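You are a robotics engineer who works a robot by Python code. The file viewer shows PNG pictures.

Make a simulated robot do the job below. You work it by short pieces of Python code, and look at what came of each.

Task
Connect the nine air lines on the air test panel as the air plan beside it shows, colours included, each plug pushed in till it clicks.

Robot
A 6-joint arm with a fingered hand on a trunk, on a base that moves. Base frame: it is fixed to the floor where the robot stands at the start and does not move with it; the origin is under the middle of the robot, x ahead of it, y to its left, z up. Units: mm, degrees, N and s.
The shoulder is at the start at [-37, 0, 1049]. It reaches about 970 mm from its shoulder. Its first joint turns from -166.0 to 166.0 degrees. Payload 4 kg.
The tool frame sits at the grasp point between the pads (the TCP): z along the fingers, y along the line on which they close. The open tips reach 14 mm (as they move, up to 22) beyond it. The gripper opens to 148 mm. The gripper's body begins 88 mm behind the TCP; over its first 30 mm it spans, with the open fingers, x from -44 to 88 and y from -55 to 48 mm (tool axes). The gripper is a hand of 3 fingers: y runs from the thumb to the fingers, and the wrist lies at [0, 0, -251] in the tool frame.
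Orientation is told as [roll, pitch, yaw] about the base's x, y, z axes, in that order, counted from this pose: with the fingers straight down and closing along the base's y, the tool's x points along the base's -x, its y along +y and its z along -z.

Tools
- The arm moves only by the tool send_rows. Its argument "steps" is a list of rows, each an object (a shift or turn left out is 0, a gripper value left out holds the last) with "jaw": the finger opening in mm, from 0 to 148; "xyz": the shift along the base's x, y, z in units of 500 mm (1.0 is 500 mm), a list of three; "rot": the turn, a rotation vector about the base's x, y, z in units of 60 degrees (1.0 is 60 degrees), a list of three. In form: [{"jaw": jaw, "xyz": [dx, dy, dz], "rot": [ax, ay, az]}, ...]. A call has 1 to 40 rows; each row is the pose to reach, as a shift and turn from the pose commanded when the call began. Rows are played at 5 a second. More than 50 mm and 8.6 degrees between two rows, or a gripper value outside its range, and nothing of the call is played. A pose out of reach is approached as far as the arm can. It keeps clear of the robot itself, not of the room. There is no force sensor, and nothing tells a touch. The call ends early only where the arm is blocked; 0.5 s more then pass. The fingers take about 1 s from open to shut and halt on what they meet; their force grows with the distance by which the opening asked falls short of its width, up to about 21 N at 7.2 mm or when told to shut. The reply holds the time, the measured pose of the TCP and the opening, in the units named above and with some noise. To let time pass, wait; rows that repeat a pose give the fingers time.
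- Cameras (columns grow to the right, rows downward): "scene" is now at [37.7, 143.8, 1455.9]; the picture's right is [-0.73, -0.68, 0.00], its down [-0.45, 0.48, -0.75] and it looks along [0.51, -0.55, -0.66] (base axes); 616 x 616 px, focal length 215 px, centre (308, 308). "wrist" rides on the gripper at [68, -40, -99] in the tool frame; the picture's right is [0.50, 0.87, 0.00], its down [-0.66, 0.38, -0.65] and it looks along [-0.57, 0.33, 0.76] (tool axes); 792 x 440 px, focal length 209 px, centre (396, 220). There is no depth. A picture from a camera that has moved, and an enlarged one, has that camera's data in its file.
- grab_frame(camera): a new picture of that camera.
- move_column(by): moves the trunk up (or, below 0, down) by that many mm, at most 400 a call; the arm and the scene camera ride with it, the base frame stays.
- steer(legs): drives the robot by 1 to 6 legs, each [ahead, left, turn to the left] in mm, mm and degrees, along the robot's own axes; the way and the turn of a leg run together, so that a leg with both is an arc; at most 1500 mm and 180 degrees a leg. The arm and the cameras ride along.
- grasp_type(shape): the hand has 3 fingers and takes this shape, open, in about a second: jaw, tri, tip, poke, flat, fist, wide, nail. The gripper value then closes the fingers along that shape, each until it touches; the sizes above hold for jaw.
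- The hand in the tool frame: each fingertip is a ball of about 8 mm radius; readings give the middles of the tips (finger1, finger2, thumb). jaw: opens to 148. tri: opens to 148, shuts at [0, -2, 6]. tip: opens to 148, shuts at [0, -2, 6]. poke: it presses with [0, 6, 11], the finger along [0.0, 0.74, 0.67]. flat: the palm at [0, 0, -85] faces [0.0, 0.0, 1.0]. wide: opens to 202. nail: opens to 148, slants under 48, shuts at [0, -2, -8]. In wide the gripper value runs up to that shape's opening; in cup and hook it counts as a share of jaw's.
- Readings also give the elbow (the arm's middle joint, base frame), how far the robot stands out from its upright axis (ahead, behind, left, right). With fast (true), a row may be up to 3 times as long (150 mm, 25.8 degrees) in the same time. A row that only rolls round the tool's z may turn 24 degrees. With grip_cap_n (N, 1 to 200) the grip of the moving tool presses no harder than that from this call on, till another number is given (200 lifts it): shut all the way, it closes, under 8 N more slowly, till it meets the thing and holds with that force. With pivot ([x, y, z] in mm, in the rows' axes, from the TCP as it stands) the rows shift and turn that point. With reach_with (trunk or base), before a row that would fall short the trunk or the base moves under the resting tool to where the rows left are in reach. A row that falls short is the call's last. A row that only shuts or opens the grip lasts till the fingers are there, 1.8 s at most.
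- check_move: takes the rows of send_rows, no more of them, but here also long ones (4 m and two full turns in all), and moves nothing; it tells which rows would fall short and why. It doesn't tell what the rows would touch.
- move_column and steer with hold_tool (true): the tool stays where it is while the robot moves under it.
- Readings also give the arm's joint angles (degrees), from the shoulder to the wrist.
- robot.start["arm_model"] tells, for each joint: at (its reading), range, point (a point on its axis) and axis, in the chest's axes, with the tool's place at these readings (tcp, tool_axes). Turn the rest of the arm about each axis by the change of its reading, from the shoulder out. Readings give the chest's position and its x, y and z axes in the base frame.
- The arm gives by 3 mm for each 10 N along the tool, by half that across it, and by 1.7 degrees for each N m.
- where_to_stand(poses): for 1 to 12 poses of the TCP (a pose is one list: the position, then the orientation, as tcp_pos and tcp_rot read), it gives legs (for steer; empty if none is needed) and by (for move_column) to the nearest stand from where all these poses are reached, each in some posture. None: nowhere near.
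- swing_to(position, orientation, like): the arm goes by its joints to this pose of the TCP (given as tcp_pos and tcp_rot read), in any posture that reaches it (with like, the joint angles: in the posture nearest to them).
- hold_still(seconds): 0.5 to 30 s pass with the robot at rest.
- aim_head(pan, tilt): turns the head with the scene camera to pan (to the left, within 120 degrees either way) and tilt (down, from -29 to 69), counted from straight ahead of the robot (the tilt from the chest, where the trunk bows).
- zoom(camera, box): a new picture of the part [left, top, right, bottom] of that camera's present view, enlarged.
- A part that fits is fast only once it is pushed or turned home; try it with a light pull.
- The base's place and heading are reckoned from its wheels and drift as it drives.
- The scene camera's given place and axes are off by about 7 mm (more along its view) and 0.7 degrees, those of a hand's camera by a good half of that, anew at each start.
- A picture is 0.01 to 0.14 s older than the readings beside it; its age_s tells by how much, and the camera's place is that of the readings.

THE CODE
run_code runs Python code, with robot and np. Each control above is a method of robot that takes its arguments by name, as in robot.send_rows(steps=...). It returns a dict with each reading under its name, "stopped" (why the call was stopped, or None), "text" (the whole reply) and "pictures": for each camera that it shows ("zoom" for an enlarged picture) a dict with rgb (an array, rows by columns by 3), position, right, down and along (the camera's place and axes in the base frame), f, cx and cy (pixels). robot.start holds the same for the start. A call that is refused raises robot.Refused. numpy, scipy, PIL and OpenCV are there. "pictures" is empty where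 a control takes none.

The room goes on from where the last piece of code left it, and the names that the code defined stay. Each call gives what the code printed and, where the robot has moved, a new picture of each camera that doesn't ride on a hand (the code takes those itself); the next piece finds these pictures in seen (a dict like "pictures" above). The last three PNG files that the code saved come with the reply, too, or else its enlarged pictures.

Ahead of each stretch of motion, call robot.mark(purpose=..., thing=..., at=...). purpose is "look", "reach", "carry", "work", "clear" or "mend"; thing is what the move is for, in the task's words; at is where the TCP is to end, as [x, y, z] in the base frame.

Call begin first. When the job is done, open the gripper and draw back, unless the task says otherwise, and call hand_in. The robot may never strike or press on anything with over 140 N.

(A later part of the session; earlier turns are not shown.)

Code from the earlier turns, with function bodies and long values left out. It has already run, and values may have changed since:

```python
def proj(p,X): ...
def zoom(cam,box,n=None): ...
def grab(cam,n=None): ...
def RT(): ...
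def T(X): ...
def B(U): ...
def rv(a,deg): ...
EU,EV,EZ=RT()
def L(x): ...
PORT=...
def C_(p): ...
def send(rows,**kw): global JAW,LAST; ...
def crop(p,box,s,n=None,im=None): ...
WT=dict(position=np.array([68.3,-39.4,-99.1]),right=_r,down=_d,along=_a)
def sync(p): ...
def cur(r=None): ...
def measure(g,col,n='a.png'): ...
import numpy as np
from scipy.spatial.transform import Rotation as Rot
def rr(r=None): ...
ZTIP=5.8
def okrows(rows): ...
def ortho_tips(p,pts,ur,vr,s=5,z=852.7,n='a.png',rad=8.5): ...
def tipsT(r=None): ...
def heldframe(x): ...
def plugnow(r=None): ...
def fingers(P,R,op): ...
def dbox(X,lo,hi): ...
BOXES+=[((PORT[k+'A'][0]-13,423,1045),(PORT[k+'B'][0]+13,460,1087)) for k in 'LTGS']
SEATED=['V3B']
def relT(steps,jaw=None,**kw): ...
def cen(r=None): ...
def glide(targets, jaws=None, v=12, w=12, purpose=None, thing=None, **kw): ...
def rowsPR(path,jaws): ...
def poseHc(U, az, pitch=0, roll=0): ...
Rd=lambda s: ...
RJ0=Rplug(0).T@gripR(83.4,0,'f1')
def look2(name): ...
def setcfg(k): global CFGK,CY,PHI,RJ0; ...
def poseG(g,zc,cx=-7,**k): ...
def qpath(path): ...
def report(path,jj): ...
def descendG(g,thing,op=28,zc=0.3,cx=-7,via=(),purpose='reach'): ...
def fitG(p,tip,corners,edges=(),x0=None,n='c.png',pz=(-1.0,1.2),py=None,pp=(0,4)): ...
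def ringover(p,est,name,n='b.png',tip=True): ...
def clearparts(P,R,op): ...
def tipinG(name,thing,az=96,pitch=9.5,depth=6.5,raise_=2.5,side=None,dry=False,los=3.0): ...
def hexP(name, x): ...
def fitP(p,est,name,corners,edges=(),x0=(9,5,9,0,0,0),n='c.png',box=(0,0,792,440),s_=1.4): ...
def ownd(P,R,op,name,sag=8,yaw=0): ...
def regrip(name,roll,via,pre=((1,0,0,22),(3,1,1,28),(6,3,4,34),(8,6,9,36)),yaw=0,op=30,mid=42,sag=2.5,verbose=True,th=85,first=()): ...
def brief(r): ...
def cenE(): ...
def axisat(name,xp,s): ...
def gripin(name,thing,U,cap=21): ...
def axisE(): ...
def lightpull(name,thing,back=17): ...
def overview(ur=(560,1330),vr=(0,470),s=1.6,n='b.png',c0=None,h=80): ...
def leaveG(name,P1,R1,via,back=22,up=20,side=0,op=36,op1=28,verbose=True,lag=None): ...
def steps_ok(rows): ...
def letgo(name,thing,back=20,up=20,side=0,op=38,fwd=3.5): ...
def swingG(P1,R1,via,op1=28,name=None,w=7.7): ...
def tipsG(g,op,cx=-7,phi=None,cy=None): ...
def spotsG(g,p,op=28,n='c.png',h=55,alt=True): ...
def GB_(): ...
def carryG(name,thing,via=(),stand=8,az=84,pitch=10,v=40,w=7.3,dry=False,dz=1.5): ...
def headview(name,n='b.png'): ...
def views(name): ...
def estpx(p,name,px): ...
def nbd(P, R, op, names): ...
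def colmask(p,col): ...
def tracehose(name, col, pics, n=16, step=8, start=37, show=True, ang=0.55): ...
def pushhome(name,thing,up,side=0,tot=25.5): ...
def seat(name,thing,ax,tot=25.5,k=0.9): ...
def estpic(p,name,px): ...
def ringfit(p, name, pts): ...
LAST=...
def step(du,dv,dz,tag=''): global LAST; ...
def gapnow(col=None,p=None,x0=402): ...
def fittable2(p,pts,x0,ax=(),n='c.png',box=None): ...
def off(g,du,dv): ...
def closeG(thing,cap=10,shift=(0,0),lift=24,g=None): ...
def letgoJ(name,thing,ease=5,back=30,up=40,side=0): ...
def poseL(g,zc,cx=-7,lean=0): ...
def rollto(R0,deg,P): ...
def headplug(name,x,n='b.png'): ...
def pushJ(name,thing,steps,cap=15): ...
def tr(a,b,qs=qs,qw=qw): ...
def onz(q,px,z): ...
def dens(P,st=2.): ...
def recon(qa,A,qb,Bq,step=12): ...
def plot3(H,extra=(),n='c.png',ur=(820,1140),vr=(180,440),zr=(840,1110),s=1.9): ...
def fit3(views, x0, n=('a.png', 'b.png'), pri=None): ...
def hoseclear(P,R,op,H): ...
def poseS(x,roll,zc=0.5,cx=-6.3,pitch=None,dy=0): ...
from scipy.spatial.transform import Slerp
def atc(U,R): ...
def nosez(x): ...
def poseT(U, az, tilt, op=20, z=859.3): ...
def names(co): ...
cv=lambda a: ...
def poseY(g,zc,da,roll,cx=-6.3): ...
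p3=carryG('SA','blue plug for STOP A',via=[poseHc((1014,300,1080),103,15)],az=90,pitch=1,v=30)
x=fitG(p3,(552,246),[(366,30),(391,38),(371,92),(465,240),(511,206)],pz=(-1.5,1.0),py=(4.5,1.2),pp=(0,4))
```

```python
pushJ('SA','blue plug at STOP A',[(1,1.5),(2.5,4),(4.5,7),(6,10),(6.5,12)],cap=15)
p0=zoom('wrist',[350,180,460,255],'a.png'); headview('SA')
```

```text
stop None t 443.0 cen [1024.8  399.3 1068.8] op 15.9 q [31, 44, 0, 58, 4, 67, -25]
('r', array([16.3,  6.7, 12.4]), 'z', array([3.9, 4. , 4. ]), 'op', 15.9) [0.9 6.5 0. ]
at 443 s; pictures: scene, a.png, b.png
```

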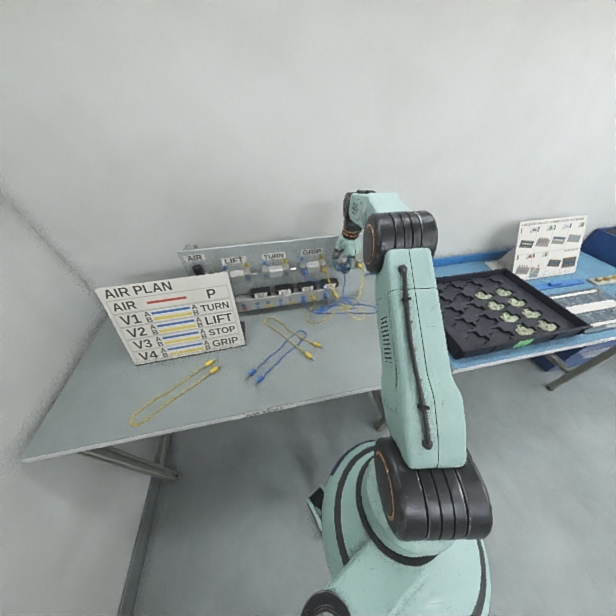

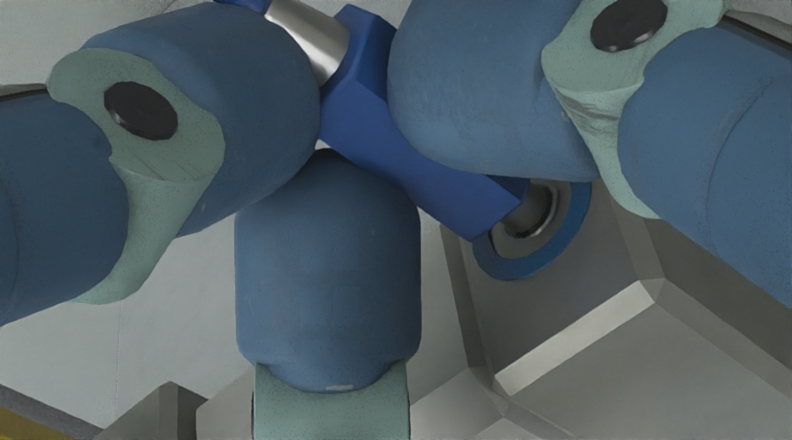

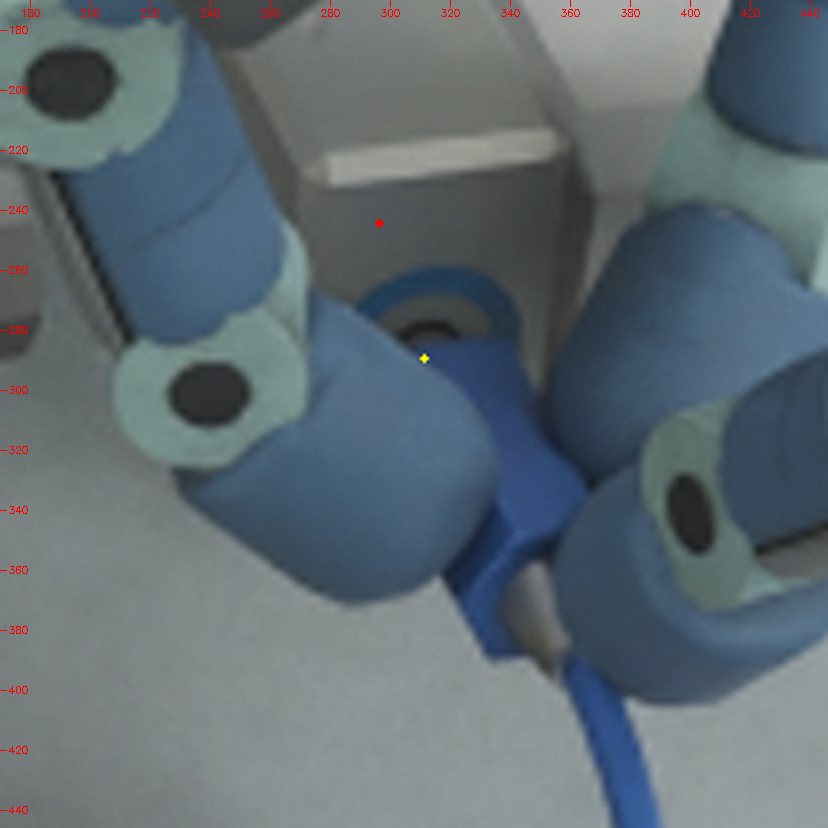

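```python
P,R=cur(); print(clearparts(P,R,8),clearparts(P,R,4)); print(tipsT().round(1)-PORT['SA'].round(1))
F=fingers(P,R,6); d=np.array([dbox(F[...,:3],*b)-F[...,3] for b in BOXES]); 
for f in range(3):
    i=np.unravel_index(d[:,f].argmin(),d[:,f].shape); print(f,i,d[:,f].min().round(1),(F[f,i[1],:3]-PORT['SA']).round(1),BOXES[i[0]])
est=estpx(p0,'SA',(524,216))
xp=fitP(p0,est,'SA',[(350,5),(383,17),(471,242),(522,203),(356,73)],x0=(6,0,5,0,0,0),box=(272,0,632,320),s_=2.5)
S=grab('scene'); c=proj(C_(S),B(PORT['SA']+[10,0,25])); zoom('scene',[c[0]-20,c[1]-20,c[0]+20,c[1]+20],'b.png')
```

```text
(np.float64(-2.5), np.float64(-2.5), np.float64(20.9)) (np.float64(-1.1), np.float64(-1.6), np.float64(20.7))
[[-10.8 -21.5   4.4]
 [ 11.9 -20.7   4.4]
 [  8.3 -34.7   2.7]]
0 (np.int64(9), np.int64(4)) 9.7 [-16.6 -17.5  15.7] ((np.float64(1006.2893612023512), 423, 1045), (np.float64(1111.9801551740295), 460, 1087))
1 (np.int64(9), np.int64(7)) -2.1 [27.4 -4.4 26.8] ((np.float64(1006.2893612023512), 423, 1045), (np.float64(1111.9801551740295), 460, 1087))
2 (np.int64(9), np.int64(0)) 25.9 [  8.1 -33.1   1.1] ((np.float64(1006.2893612023512), 423, 1045), (np.float64(1111.9801551740295), 460, 1087))
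fix (table axes) [-0.2 -0.9 -0.9] [0. 0. 0.] cost 0.2
gap,yaw,pitch,roll,du,dz [ 6.1  0.4  5.1 -1.4 -0.  -0.3] depth 9.4 cost 7.1 sd [0.3 0.5 0.9]
at 443 s; pictures: c.png, b.png
```

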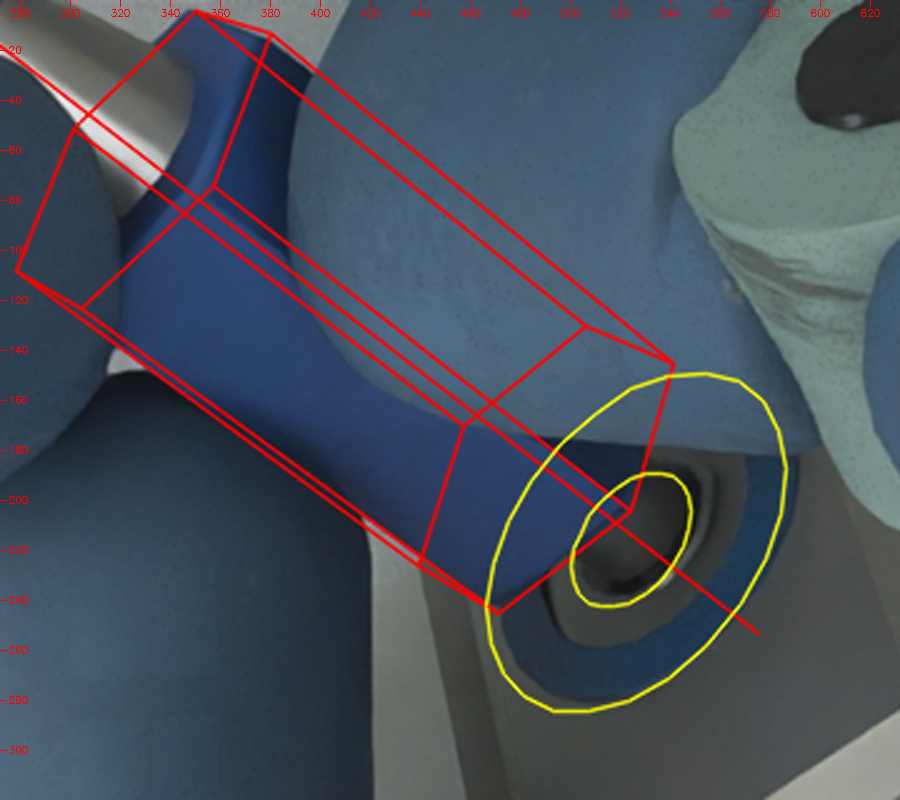

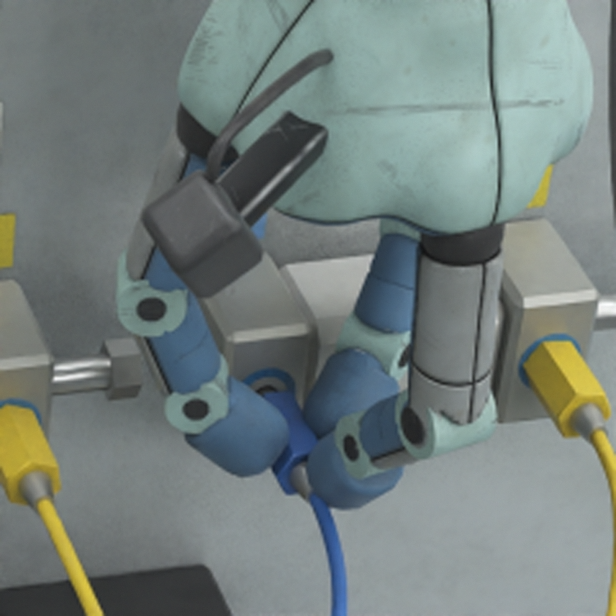

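```python
c0=cen(); relT([(0,0.5,1.2),(0,2.5,1.8),(0,5,1.8),(0,7,1.8)],3); print(rr(),(cen()-c0).round(1))
p1=zoom('wrist',[350,180,460,255],'a.png'); headview('SA')
```

```text
stop None t 444.3 cen [1025.   405.7 1068.6] op 17.0 q [30, 45, 0, 56, 4, 68, -25]
('r', array([16.3,  6.9, 12.4]), 'z', array([3.9, 2.8, 4. ]), 'op', 17.0) [ 0.2  6.4 -0.2]
at 444 s; pictures: scene, a.png, b.png
```

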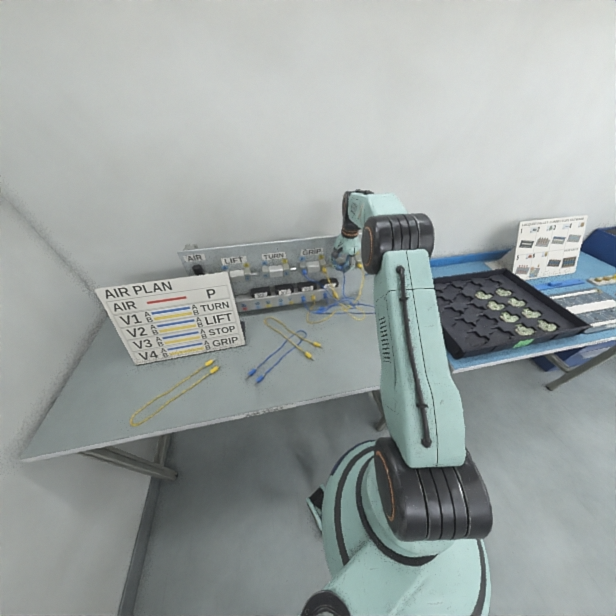

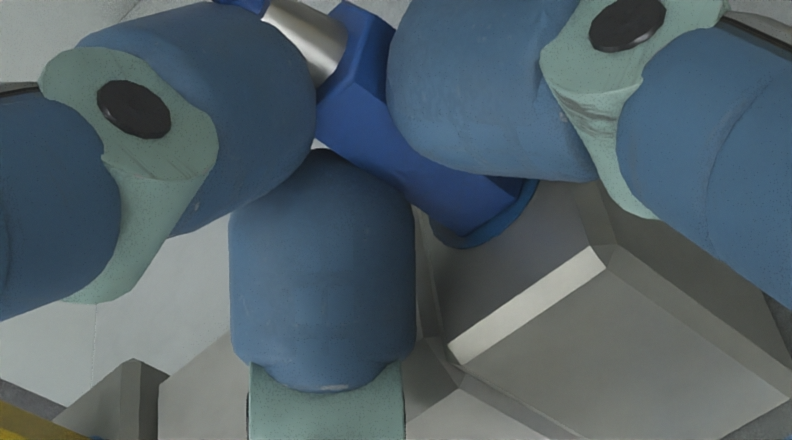

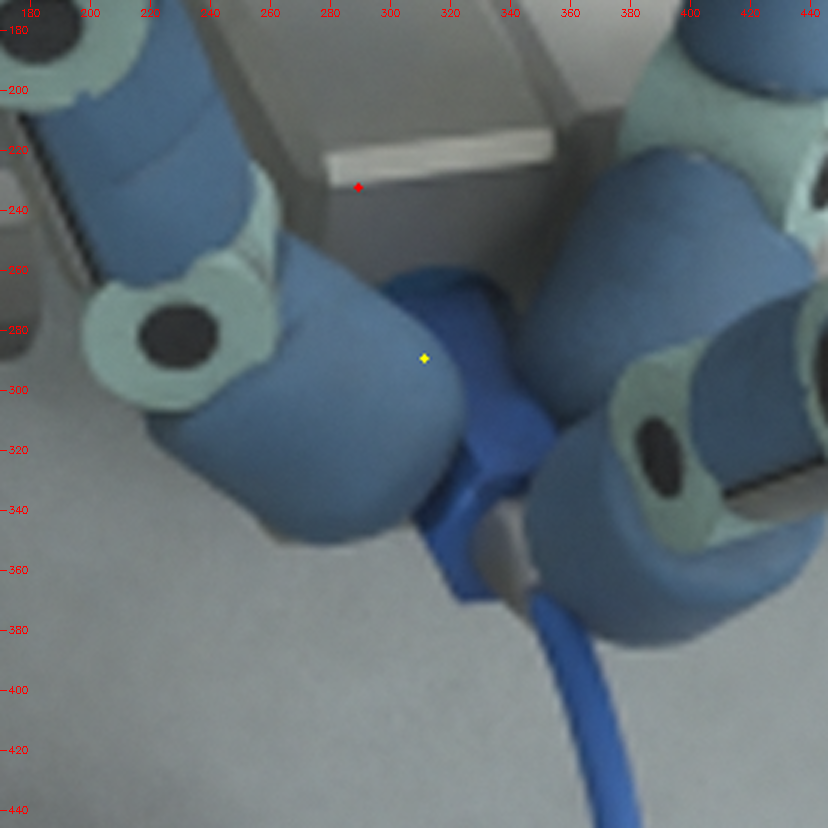

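```python
c0=cen(); relT([(0,a,0) for a in (2,4)],3); print(rr(),(cen()-c0).round(1))
p2=zoom('wrist',[350,180,460,255]); crop(p1,(380,150,560,290),5,'a.png'); crop(p2,(380,150,560,290),5,'b.png')
```

```text
stop None t 445.1 cen [1024.4  413.3 1072.8] op 17.4 q [30, 46, 0, 53, 4, 70, -25]
('r', array([16.8,  5.6, 13.7]), 'z', array([ 3.7, -0.4,  4.2]), 'op', 17.4) [-0.5  7.6  4.2]
at 445 s; pictures: scene, a.png, b.png
```

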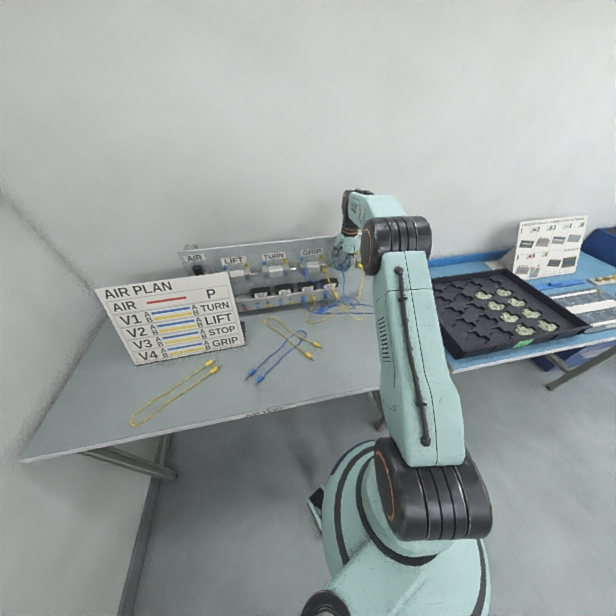

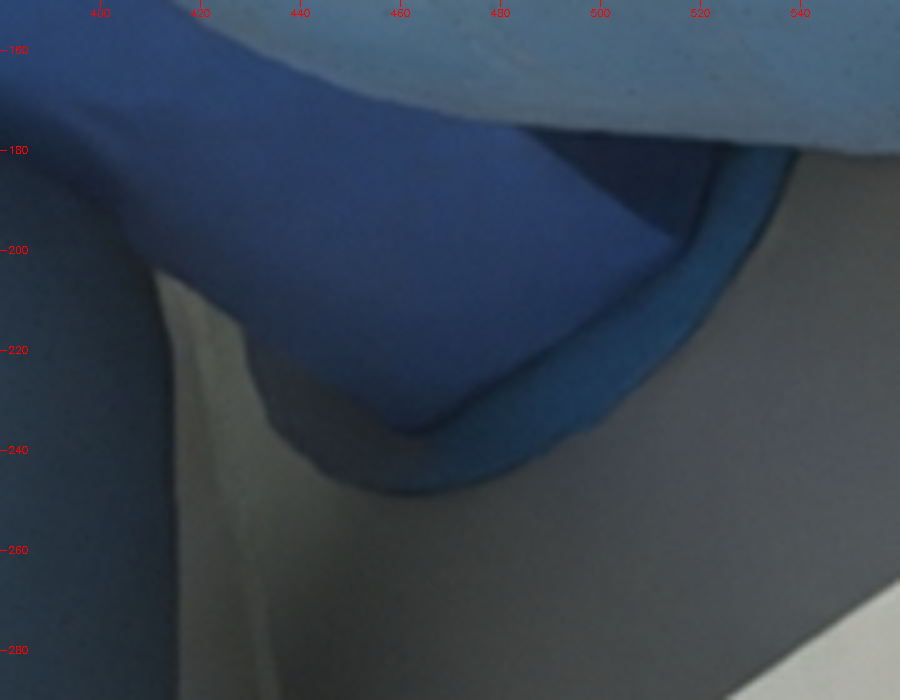

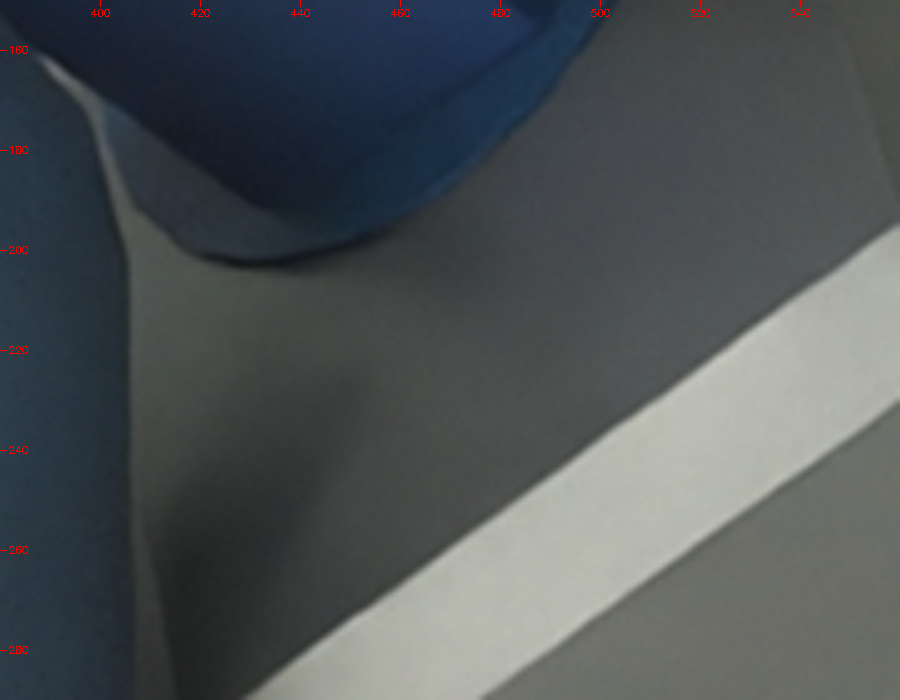

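```python
letgoJ('SA','blue plug at STOP A',ease=2,back=34,up=40); SEATED.append('SA'); print(rr())
p=grab('wrist','a.png'); headview('SA')
overview((560,1330),(0,470),1.6,'c.png')
```

```text
stop None t 446.8 cen [1024.6  380.8 1111.1] op 32.1 q [32, 32, 0, 73, 6, 56, -27]
('r', array([24.2, 25.5, 24. ]), 'z', array([5.9, 5.5, 6.1]), 'op', 32.1)
at 447 s; pictures: scene, a.png, b.png, c.png
```

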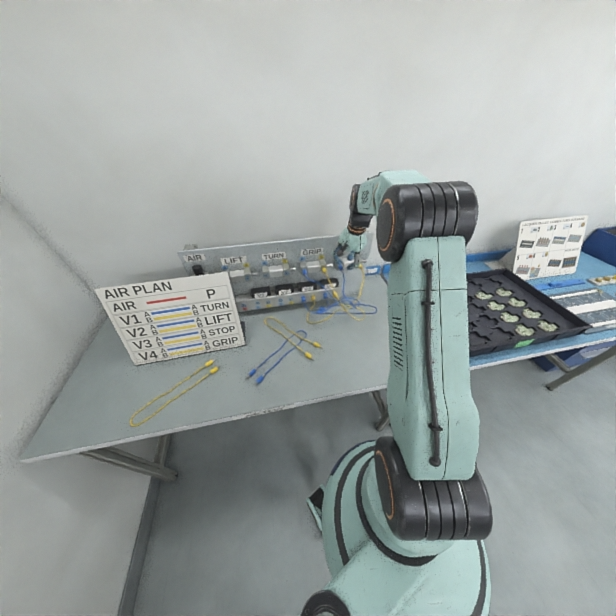

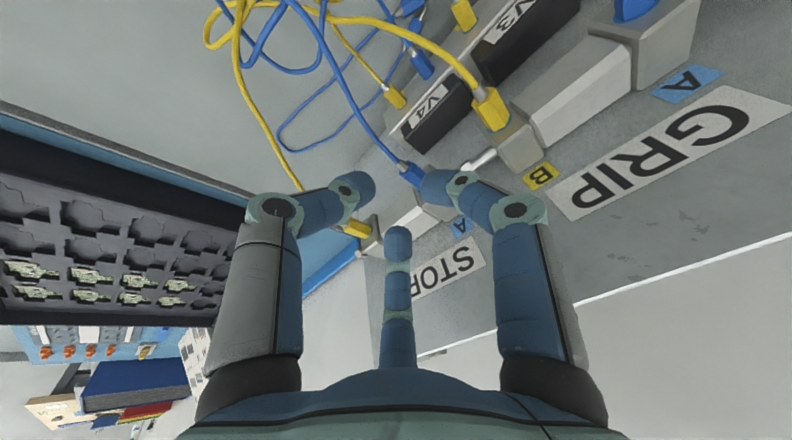

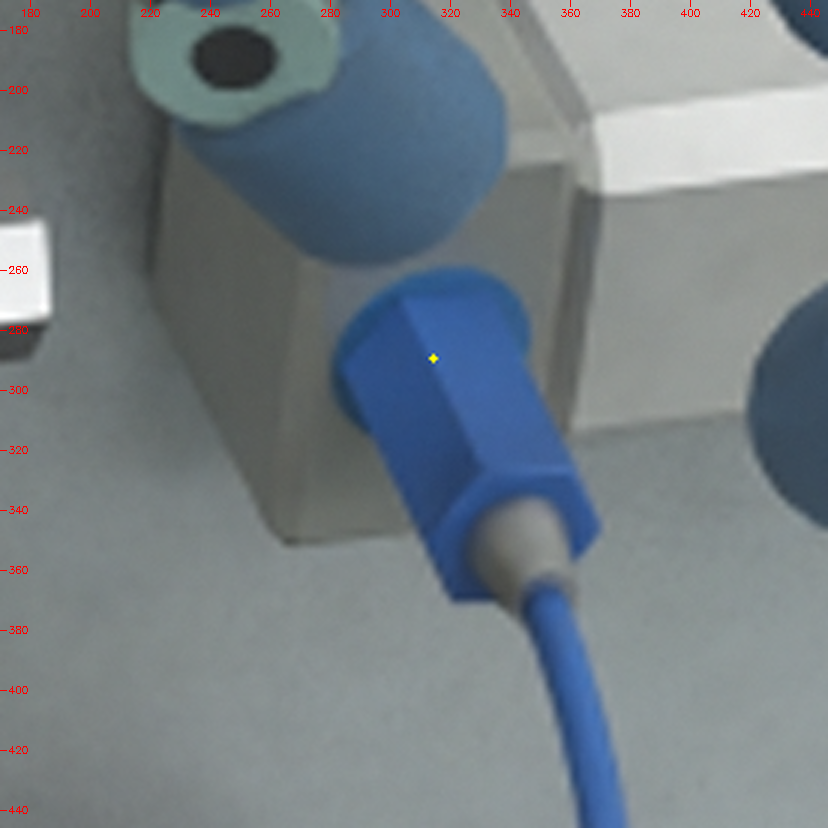

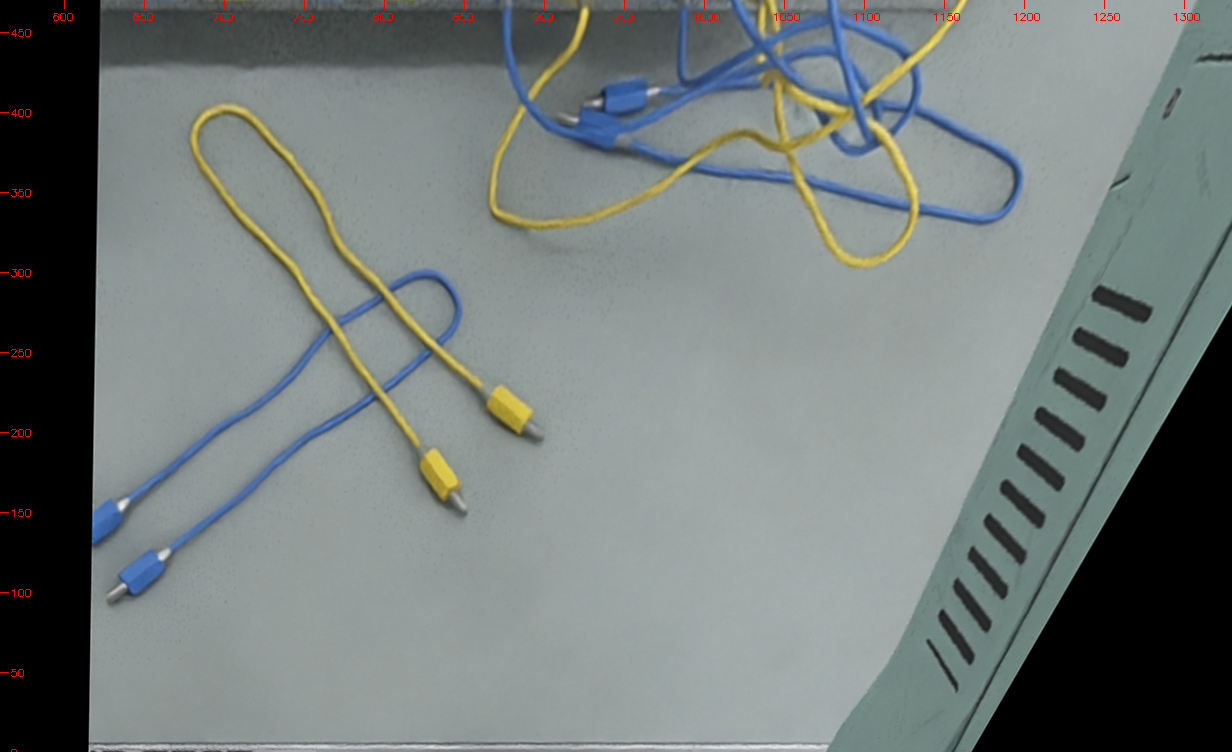

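```python
def upR(camdir):
    # upright hand, with the camera standing out towards this heading
    P,R=poseG([0,0,0],0); c=RT()@(R@WT['position']); return rv(EZ,camdir-np.degrees(np.arctan2(c[1],c[0])))@R
def trailer(K,b0,Ln):
    K=dens(K,4); b=np.array(b0,float); out=[]
    for k in K:
        d=k-b; n=np.linalg.norm(d)
        if n>Ln: b=k-d/n*Ln
        out.append(np.r_[k,b])
    return np.array(out)
K=[(1178,355),(1235,330),(1262,240),(1225,130),(1120,70),(960,60)]
tr_=trailer(K,(940,400),243); print(tr_[::12].round(0),tr_[-1].round(0))
pw=zoom('wrist',[150,0,450,200],'a.png'); ps=zoom('scene',[305,265,390,350]); crop(ps,(0,0,616,616),1.5,'b.png')
```

```text
[[1178.  355.  940.  400.]
 [1226.  338.  989.  390.]
 [1249.  304. 1019.  382.]
 [1261.  253. 1048.  369.]
 [1257.  205. 1067.  356.]
 [1240.  157. 1082.  341.]
 [1217.  120. 1092.  329.]
 [1178.   91. 1096.  320.]
 [1130.   72. 1098.  313.]
 [1085.   66. 1098.  309.]
 [1038.   62. 1096.  299.]
 [ 990.   60. 1090.  282.]] [ 960.   60. 1083.  269.]
at 447 s; pictures: a.png, b.png
```

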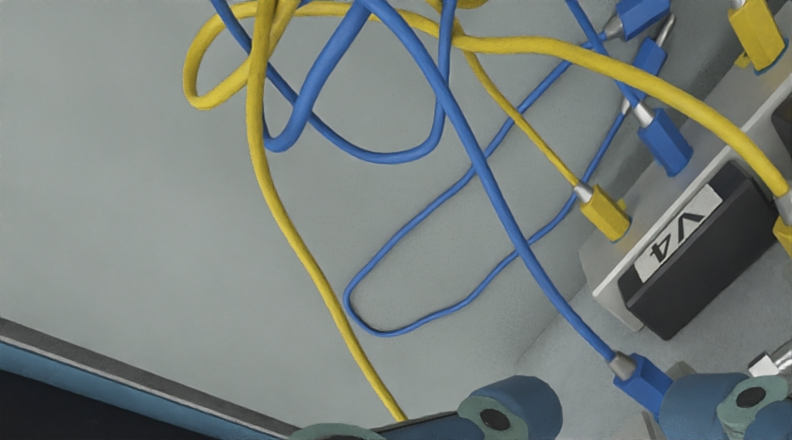

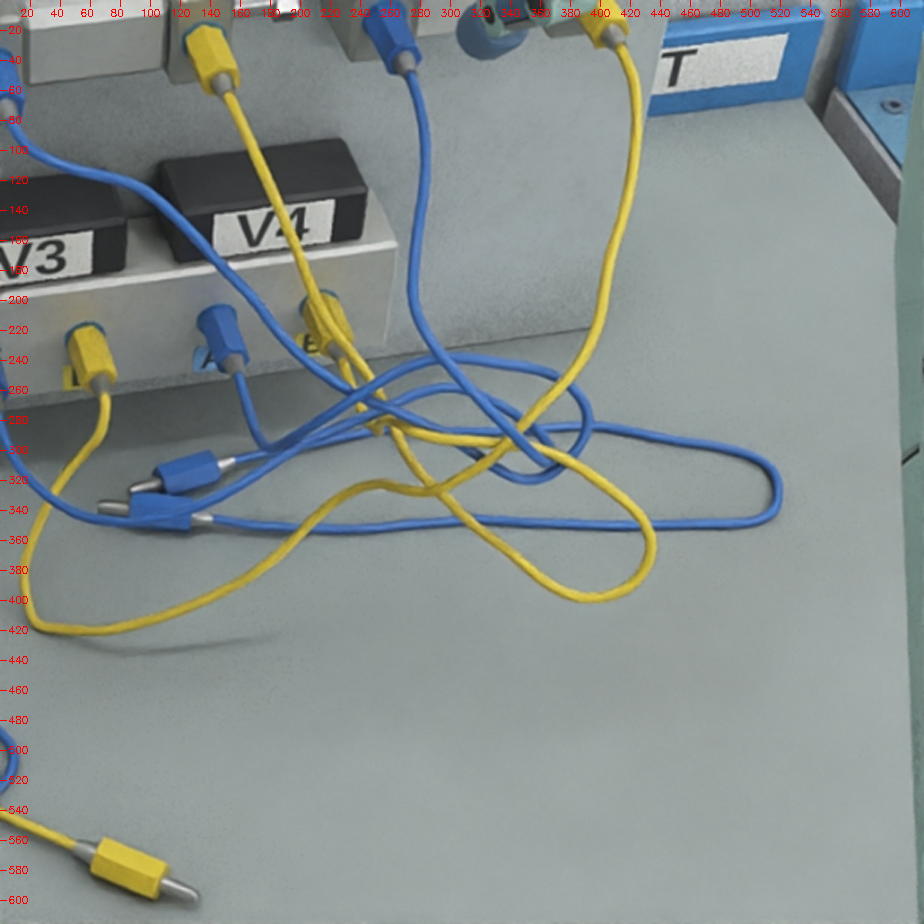

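```python
qs,qw=C_(ps),C_(pw)
print([onz(qs,a,852).round(0) for a in ((519,330),(500,304),(500,349),(450,295),(450,349))],[onz(qw,a,852).round(0) for a in ((346,300),(360,275),(385,335))])
print('Y4 loop',tr((434,362),(188,75),qs,qw),'B4',tr((392,282),(380,158),qs,qw))
Rh=upR(305); P0,R0=cur(); sl=Slerp([0,1],Rot.from_matrix([R0,Rh]))
T_=[atc((1100,362,1122),sl(0.3).as_matrix()),atc((1172,350,1075),sl(0.68).as_matrix()),atc((1178,350,960),sl(0.95).as_matrix()),atc((1176,352,895),Rh)]
path,jj=glide(T_,[26,12,3,3],v=38,w=7.6,dry=True); report(path,jj)
print([ (T(x[0]).round(0).tolist(),T(x[0]+x[1]@WT['position']).round(0).tolist()) for x in path])
```

```text
[array([1194.,  345.,  852.]), array([1192.,  370.,  852.]), array([1175.,  332.,  852.]), array([1163.,  384.,  852.]), array([1144.,  338.,  852.])] [array([1184.,  335.,  852.]), array([1160.,  335.,  852.]), array([1194.,  368.,  852.])]
Y4 loop (array([1075.2,  248.8,  947.2]), [2.8, 2.8]) B4 (array([1063.4,  308.3,  951.4]), [12.0, 12.0])
14 rows {'panel': 35.0, 'cam': 149.4, 'seated': 38.2, 'table': 36.7} q [  33.   32.   55.    4.   58. -119.] [ 45.  60.  72.  10.  73. -33.] end [  43.   60.   57.    4.   60. -119.]
[([1038.0, 376.0, 1121.0], [986.0, 295.0, 1203.0]), ([1062.0, 370.0, 1126.0], [1019.0, 285.0, 1209.0]), ([1084.0, 364.0, 1128.0], [1051.0, 276.0, 1212.0]), ([1105.0, 360.0, 1127.0], [1081.0, 270.0, 1213.0]), ([1126.0, 356.0, 1122.0], [1113.0, 265.0, 1209.0]), ([1147.0, 353.0, 1112.0], [1144.0, 262.0, 1200.0]), ([1163.0, 350.0, 1098.0], [1170.0, 262.0, 1188.0]), ([1172.0, 350.0, 1080.0], [1189.0, 264.0, 1173.0]), ([1175.0, 350.0, 1054.0], [1201.0, 269.0, 1148.0]), ([1177.0, 350.0, 1018.0], [1211.0, 274.0, 1114.0]), ([1178.0, 350.0, 981.0], [1218.0, 280.0, 1079.0]), ([1178.0, 350.0, 944.0], [1221.0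, 283.0, 1042.0]), ([1177.0, 351.0, 914.0], [1222.0, 287.0, 1013.0]), ([1176.0, 352.0, 901.0], [1221.0, 287.0, 1000.0])]
at 447 s; pictures: none, as the robot has not moved
```

```python
robot.mark(purpose='reach',thing='blue air line',at=L(T_[-1][0]-EZ*35))
send(rowsPR(path,jj),grip_cap_n=5); print(rr())
W=grab('wrist','b.png'); sync(W); ortho_tips(W,[(t[:2],(255,0,0)) for t in tipsT()],(1100,1250),(290,420),6,z=852,n='a.png')
```

```text
stop None t 450.0 cen [1174.3  351.5  894.5] op 3.0 q [43, 60, 0, 57, 4, 60, -119]
('r', array([10.2,  9.1, 10.3]), 'z', array([6.3, 5.9, 5.9]), 'op', 3.0)
at 450 s; pictures: scene, b.png, a.png
```

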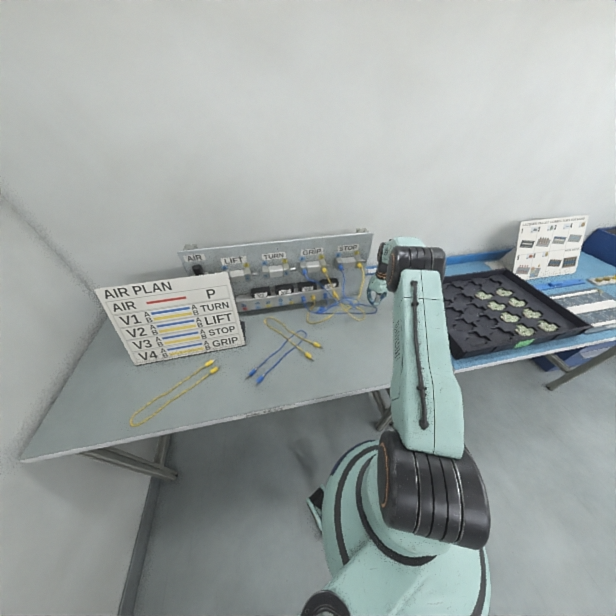

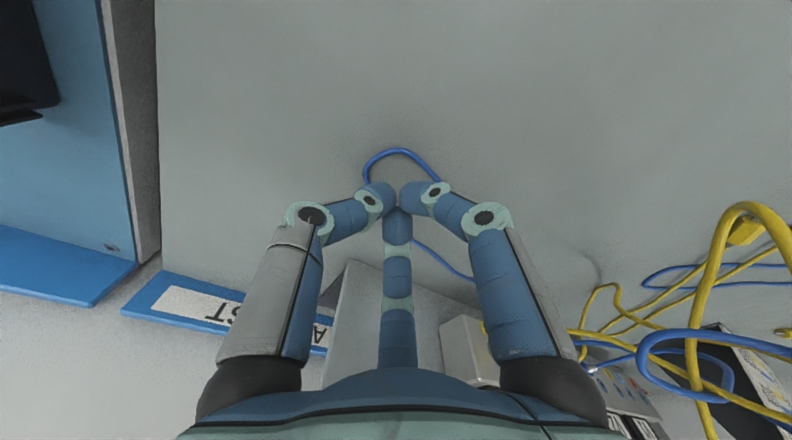

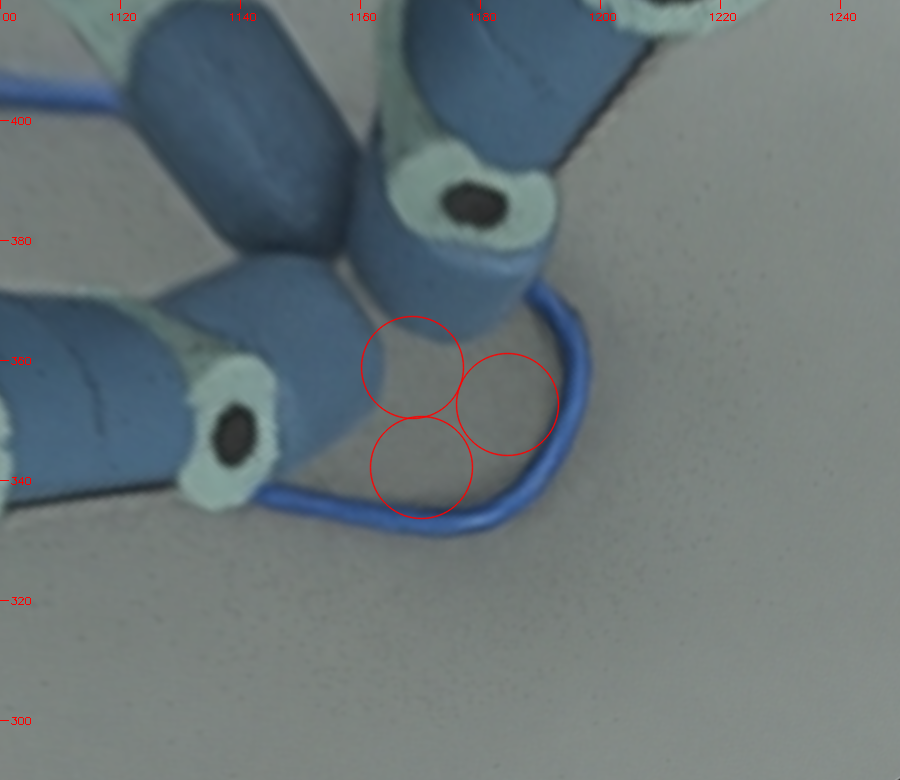

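```python
zt=tipsT()[:,2].mean(); zc_=T(cur()[0]+cur()[1]@np.array([0,0,ZTIP]))[2]; print(zt,zc_)
zd=859.8
T_=[atc((1168,357,872),Rh),atc((1168,357,zd),Rh)]
path,jj=glide(T_,v=16,w=7,dry=True)
Kd=dens([(1168,357),(1215,349),(1258,325),(1280,270)],1); sK=np.cumsum([6,14,24,28,28,26,18,8]); sK=sK/sK[-1]*(len(Kd)-1)
path+=[atc((*Kd[int(s)],zd),upR(305+10*s/len(Kd))) for s in sK]
robot.mark(purpose='carry',thing='blue air line',at=L(path[-1][0]))
send(rowsPR(path,3)); print(rr(),tipsT()[:,2].round(1)); W=grab('wrist','b.png')
```

```text
893.4669667440176 893.6191819101555
stop None t 452.9 cen [1282.5  270.1  860.9] op 2.5 q [54, 60, 0, 65, 6, 53, -142]
('r', array([10.2,  9.1,  9.2]), 'z', array([6.3, 5.9, 6.3]), 'op', 2.5) [859.6 860.1 859.6]
at 453 s; pictures: scene, b.png
```

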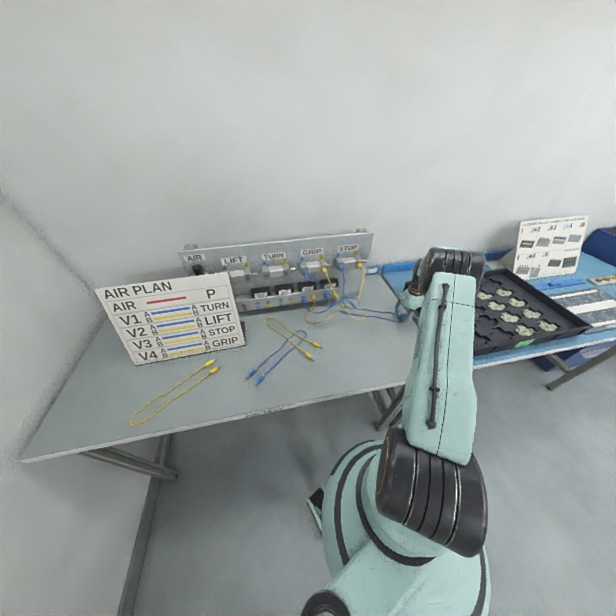

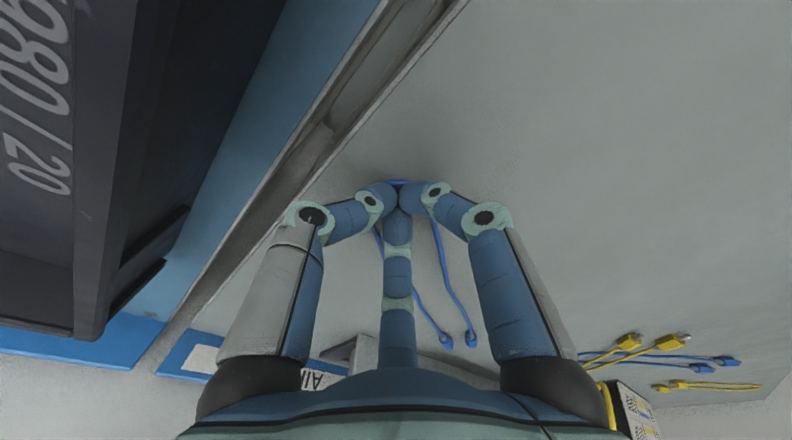

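```python
Kd=dens([(1280,270),(1284,200),(1283,110),(1278,42)],1); sK=np.cumsum([10,24,32,34,34,34,30,20,8]); sK=sK/sK[-1]*(len(Kd)-1)
path=[atc((*Kd[int(s)],zd),upR(315-15*s/len(Kd))) for s in sK]
report(path,3); rows=rowsPR(path,3); print(okrows(rows))
robot.mark(purpose='carry',thing='blue air line',at=L(path[-1][0]))
send(rows); print(rr(),tipsT()[:,2].round(1)); W=grab('wrist','b.png'); overview((900,1340),(0,440),2,'a.png',c0=[1100,250,850],h=60)
```

```text
9 rows {'panel': 179.3, 'cam': 297.0, 'seated': 99.0, 'table': 1.5} q [  55.   41.   68.    5.   27. -148.] [  69.   58.  110.   11.   51. -142.] end [  69.   41.  110.   11.   27. -148.]
True
stop None t 455.1 cen [1275.8   41.9  862.2] op 2.8 q [69, 41, 0, 111, 10, 27, -148]
('r', array([10.2,  9.1,  9.2]), 'z', array([5.8, 5.9, 6.3]), 'op', 2.8) [861.3 861.3 861. ]
at 455 s; pictures: scene, b.png, a.png
```

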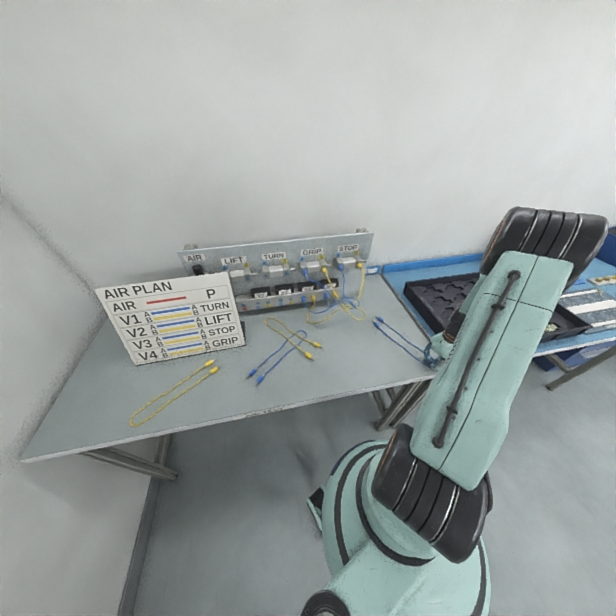

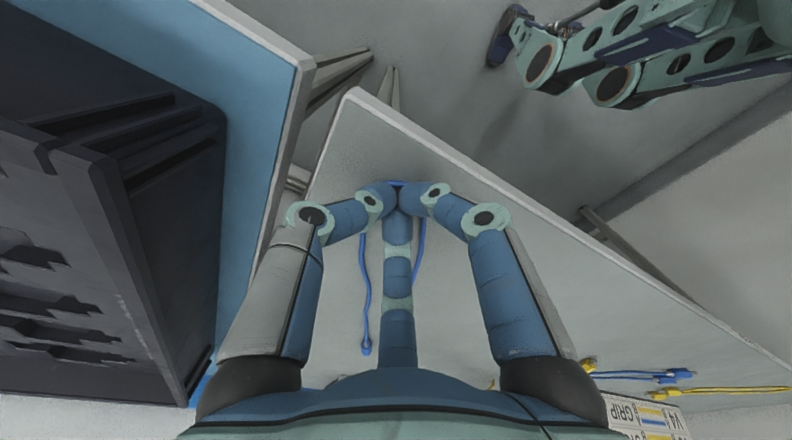

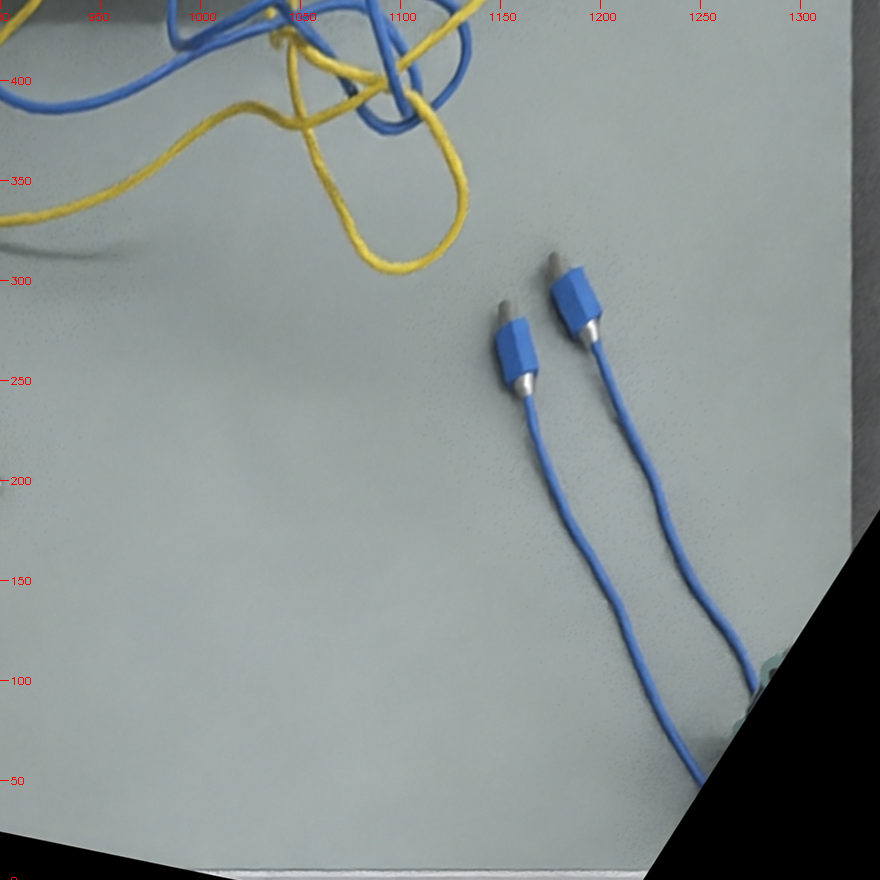

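```python
setcfg('B'); g=np.array([1155,260,102.])
c0=cen(); Rc=cur()[1]
T_=[atc(c0+[-3,8,12],Rc),atc((1240,120,912),upR(310)),poseG(g,45,-6.3)]
robot.mark(purpose='reach',thing='blue plug for V2 A',at=L(poseG(g,1)[0]))
path,jj=glide(T_,[3,14,30],v=38,w=7.5,dry=True); report(path,jj); send(rowsPR(path,jj)); print(rr())
g1,p=measure(g,'b'); spotsG(g1,p,27)
```

```text
9 rows {'panel': 139.9, 'cam': 230.4, 'seated': 99.0, 'table': 18.2} q [  45.   36.   88.    5.   29. -146.] [  68.   44.  110.    9.   44. -136.] end [  45.   44.   88.    5.   44. -136.]
stop None t 457.2 cen [1151.4  253.6  901.7] op 29.0 q [45, 45, 0, 88, 5, 45, -136]
('r', array([22.6, 22. , 22.7]), 'z', array([6. , 6.5, 6.5]), 'op', 29.0)
plug [1154.4  258.6  105.6  857.5] 0.43
at 457 s; pictures: scene, a.png, c.png
```

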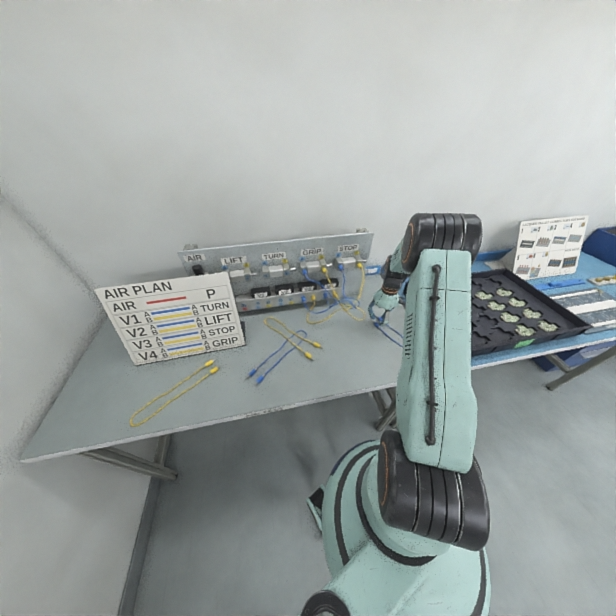

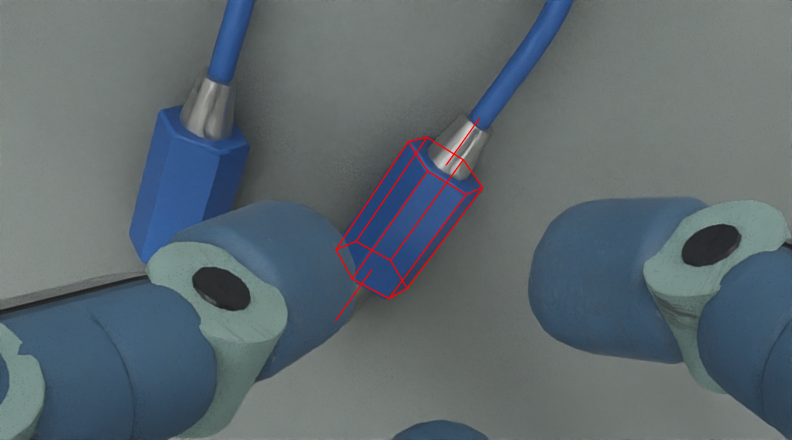

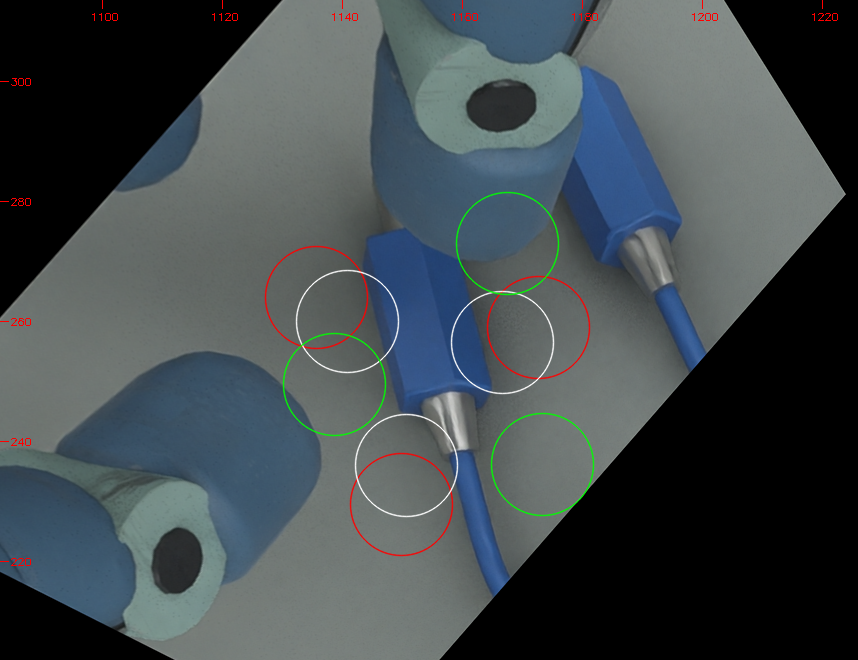

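```python
th='blue plug for V2 A'
descendG(g1,th,op=27,zc=0.9,cx=-6.3); g2,p=measure(g1,'b','c.png')
P,R=poseG(g2,0.9,-6.3); print('off',(T(P)-T(cur()[0])).round(1))
```

```text
4 rows {'panel': 141.7, 'cam': 231.2, 'seated': 99.0, 'table': 0.1} q [  44.   45.   88.    5.   40. -140.] [  45.   49.   89.    6.   43. -138.] end [  44.   49.   88.    6.   40. -140.]
stop None t 458.3 cen [1155.4  250.3  859.6] op 26.4 q [45, 48, 0, 89, 6, 39, -141]
('r', array([20.5, 20.6, 20.7]), 'z', array([6.4, 5.8, 5.6]), 'op', 26.4) [858.1 858.9 859. ]
plug [1153.9  258.2  105.3  857.5] 0.1
off [-1.6  0.3 -0.8]
at 458 s; pictures: scene, c.png
```

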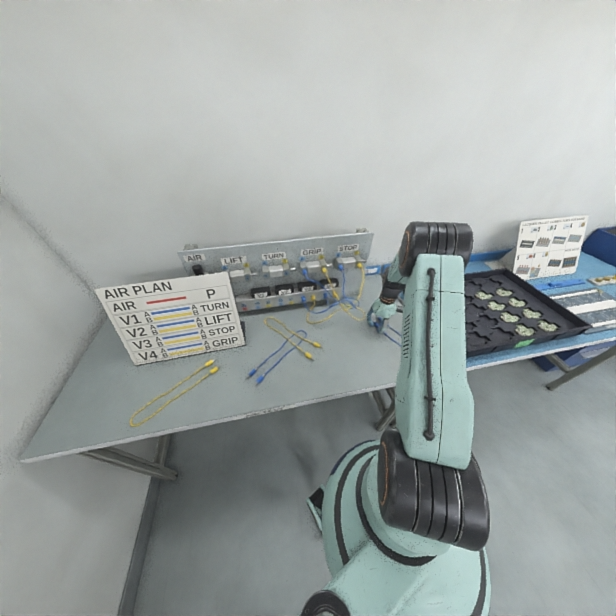

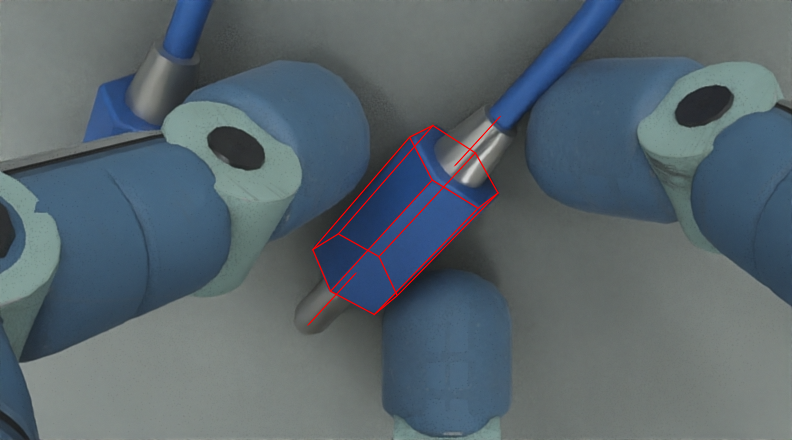

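```python
p1,p2=closeG(th,cap=10); print([np.round(RJ0@(np.array(t)-[0,0,ZTIP]),1) for t in LAST['fingertips']])
```

```text
stop None t 459.4 cen [1155.5  250.1  859.9] op 15.8 q [45, 48, 0, 89, 6, 39, -141]
('r', array([11.8, 10.3, 16.7]), 'z', array([3.4, 3.2, 6.4]), 'op', 15.8) [861.4 861.7 858.6]
stop None t 461.0 cen [1153.5  251.9  884. ] op 13.3 q [45, 46, 0, 89, 6, 41, -140]
('r', array([10.9, 10.8, 14.8]), 'z', array([4.6, 4.3, 5.7]), 'op', 13.3) [884.3 884.7 883.4]
[array([-9.1,  6. ,  1.2]), array([7.3, 8. , 1.5]), array([  2.1, -14.7,   0.1])]
at 461 s; pictures: scene, b.png, a.png
```

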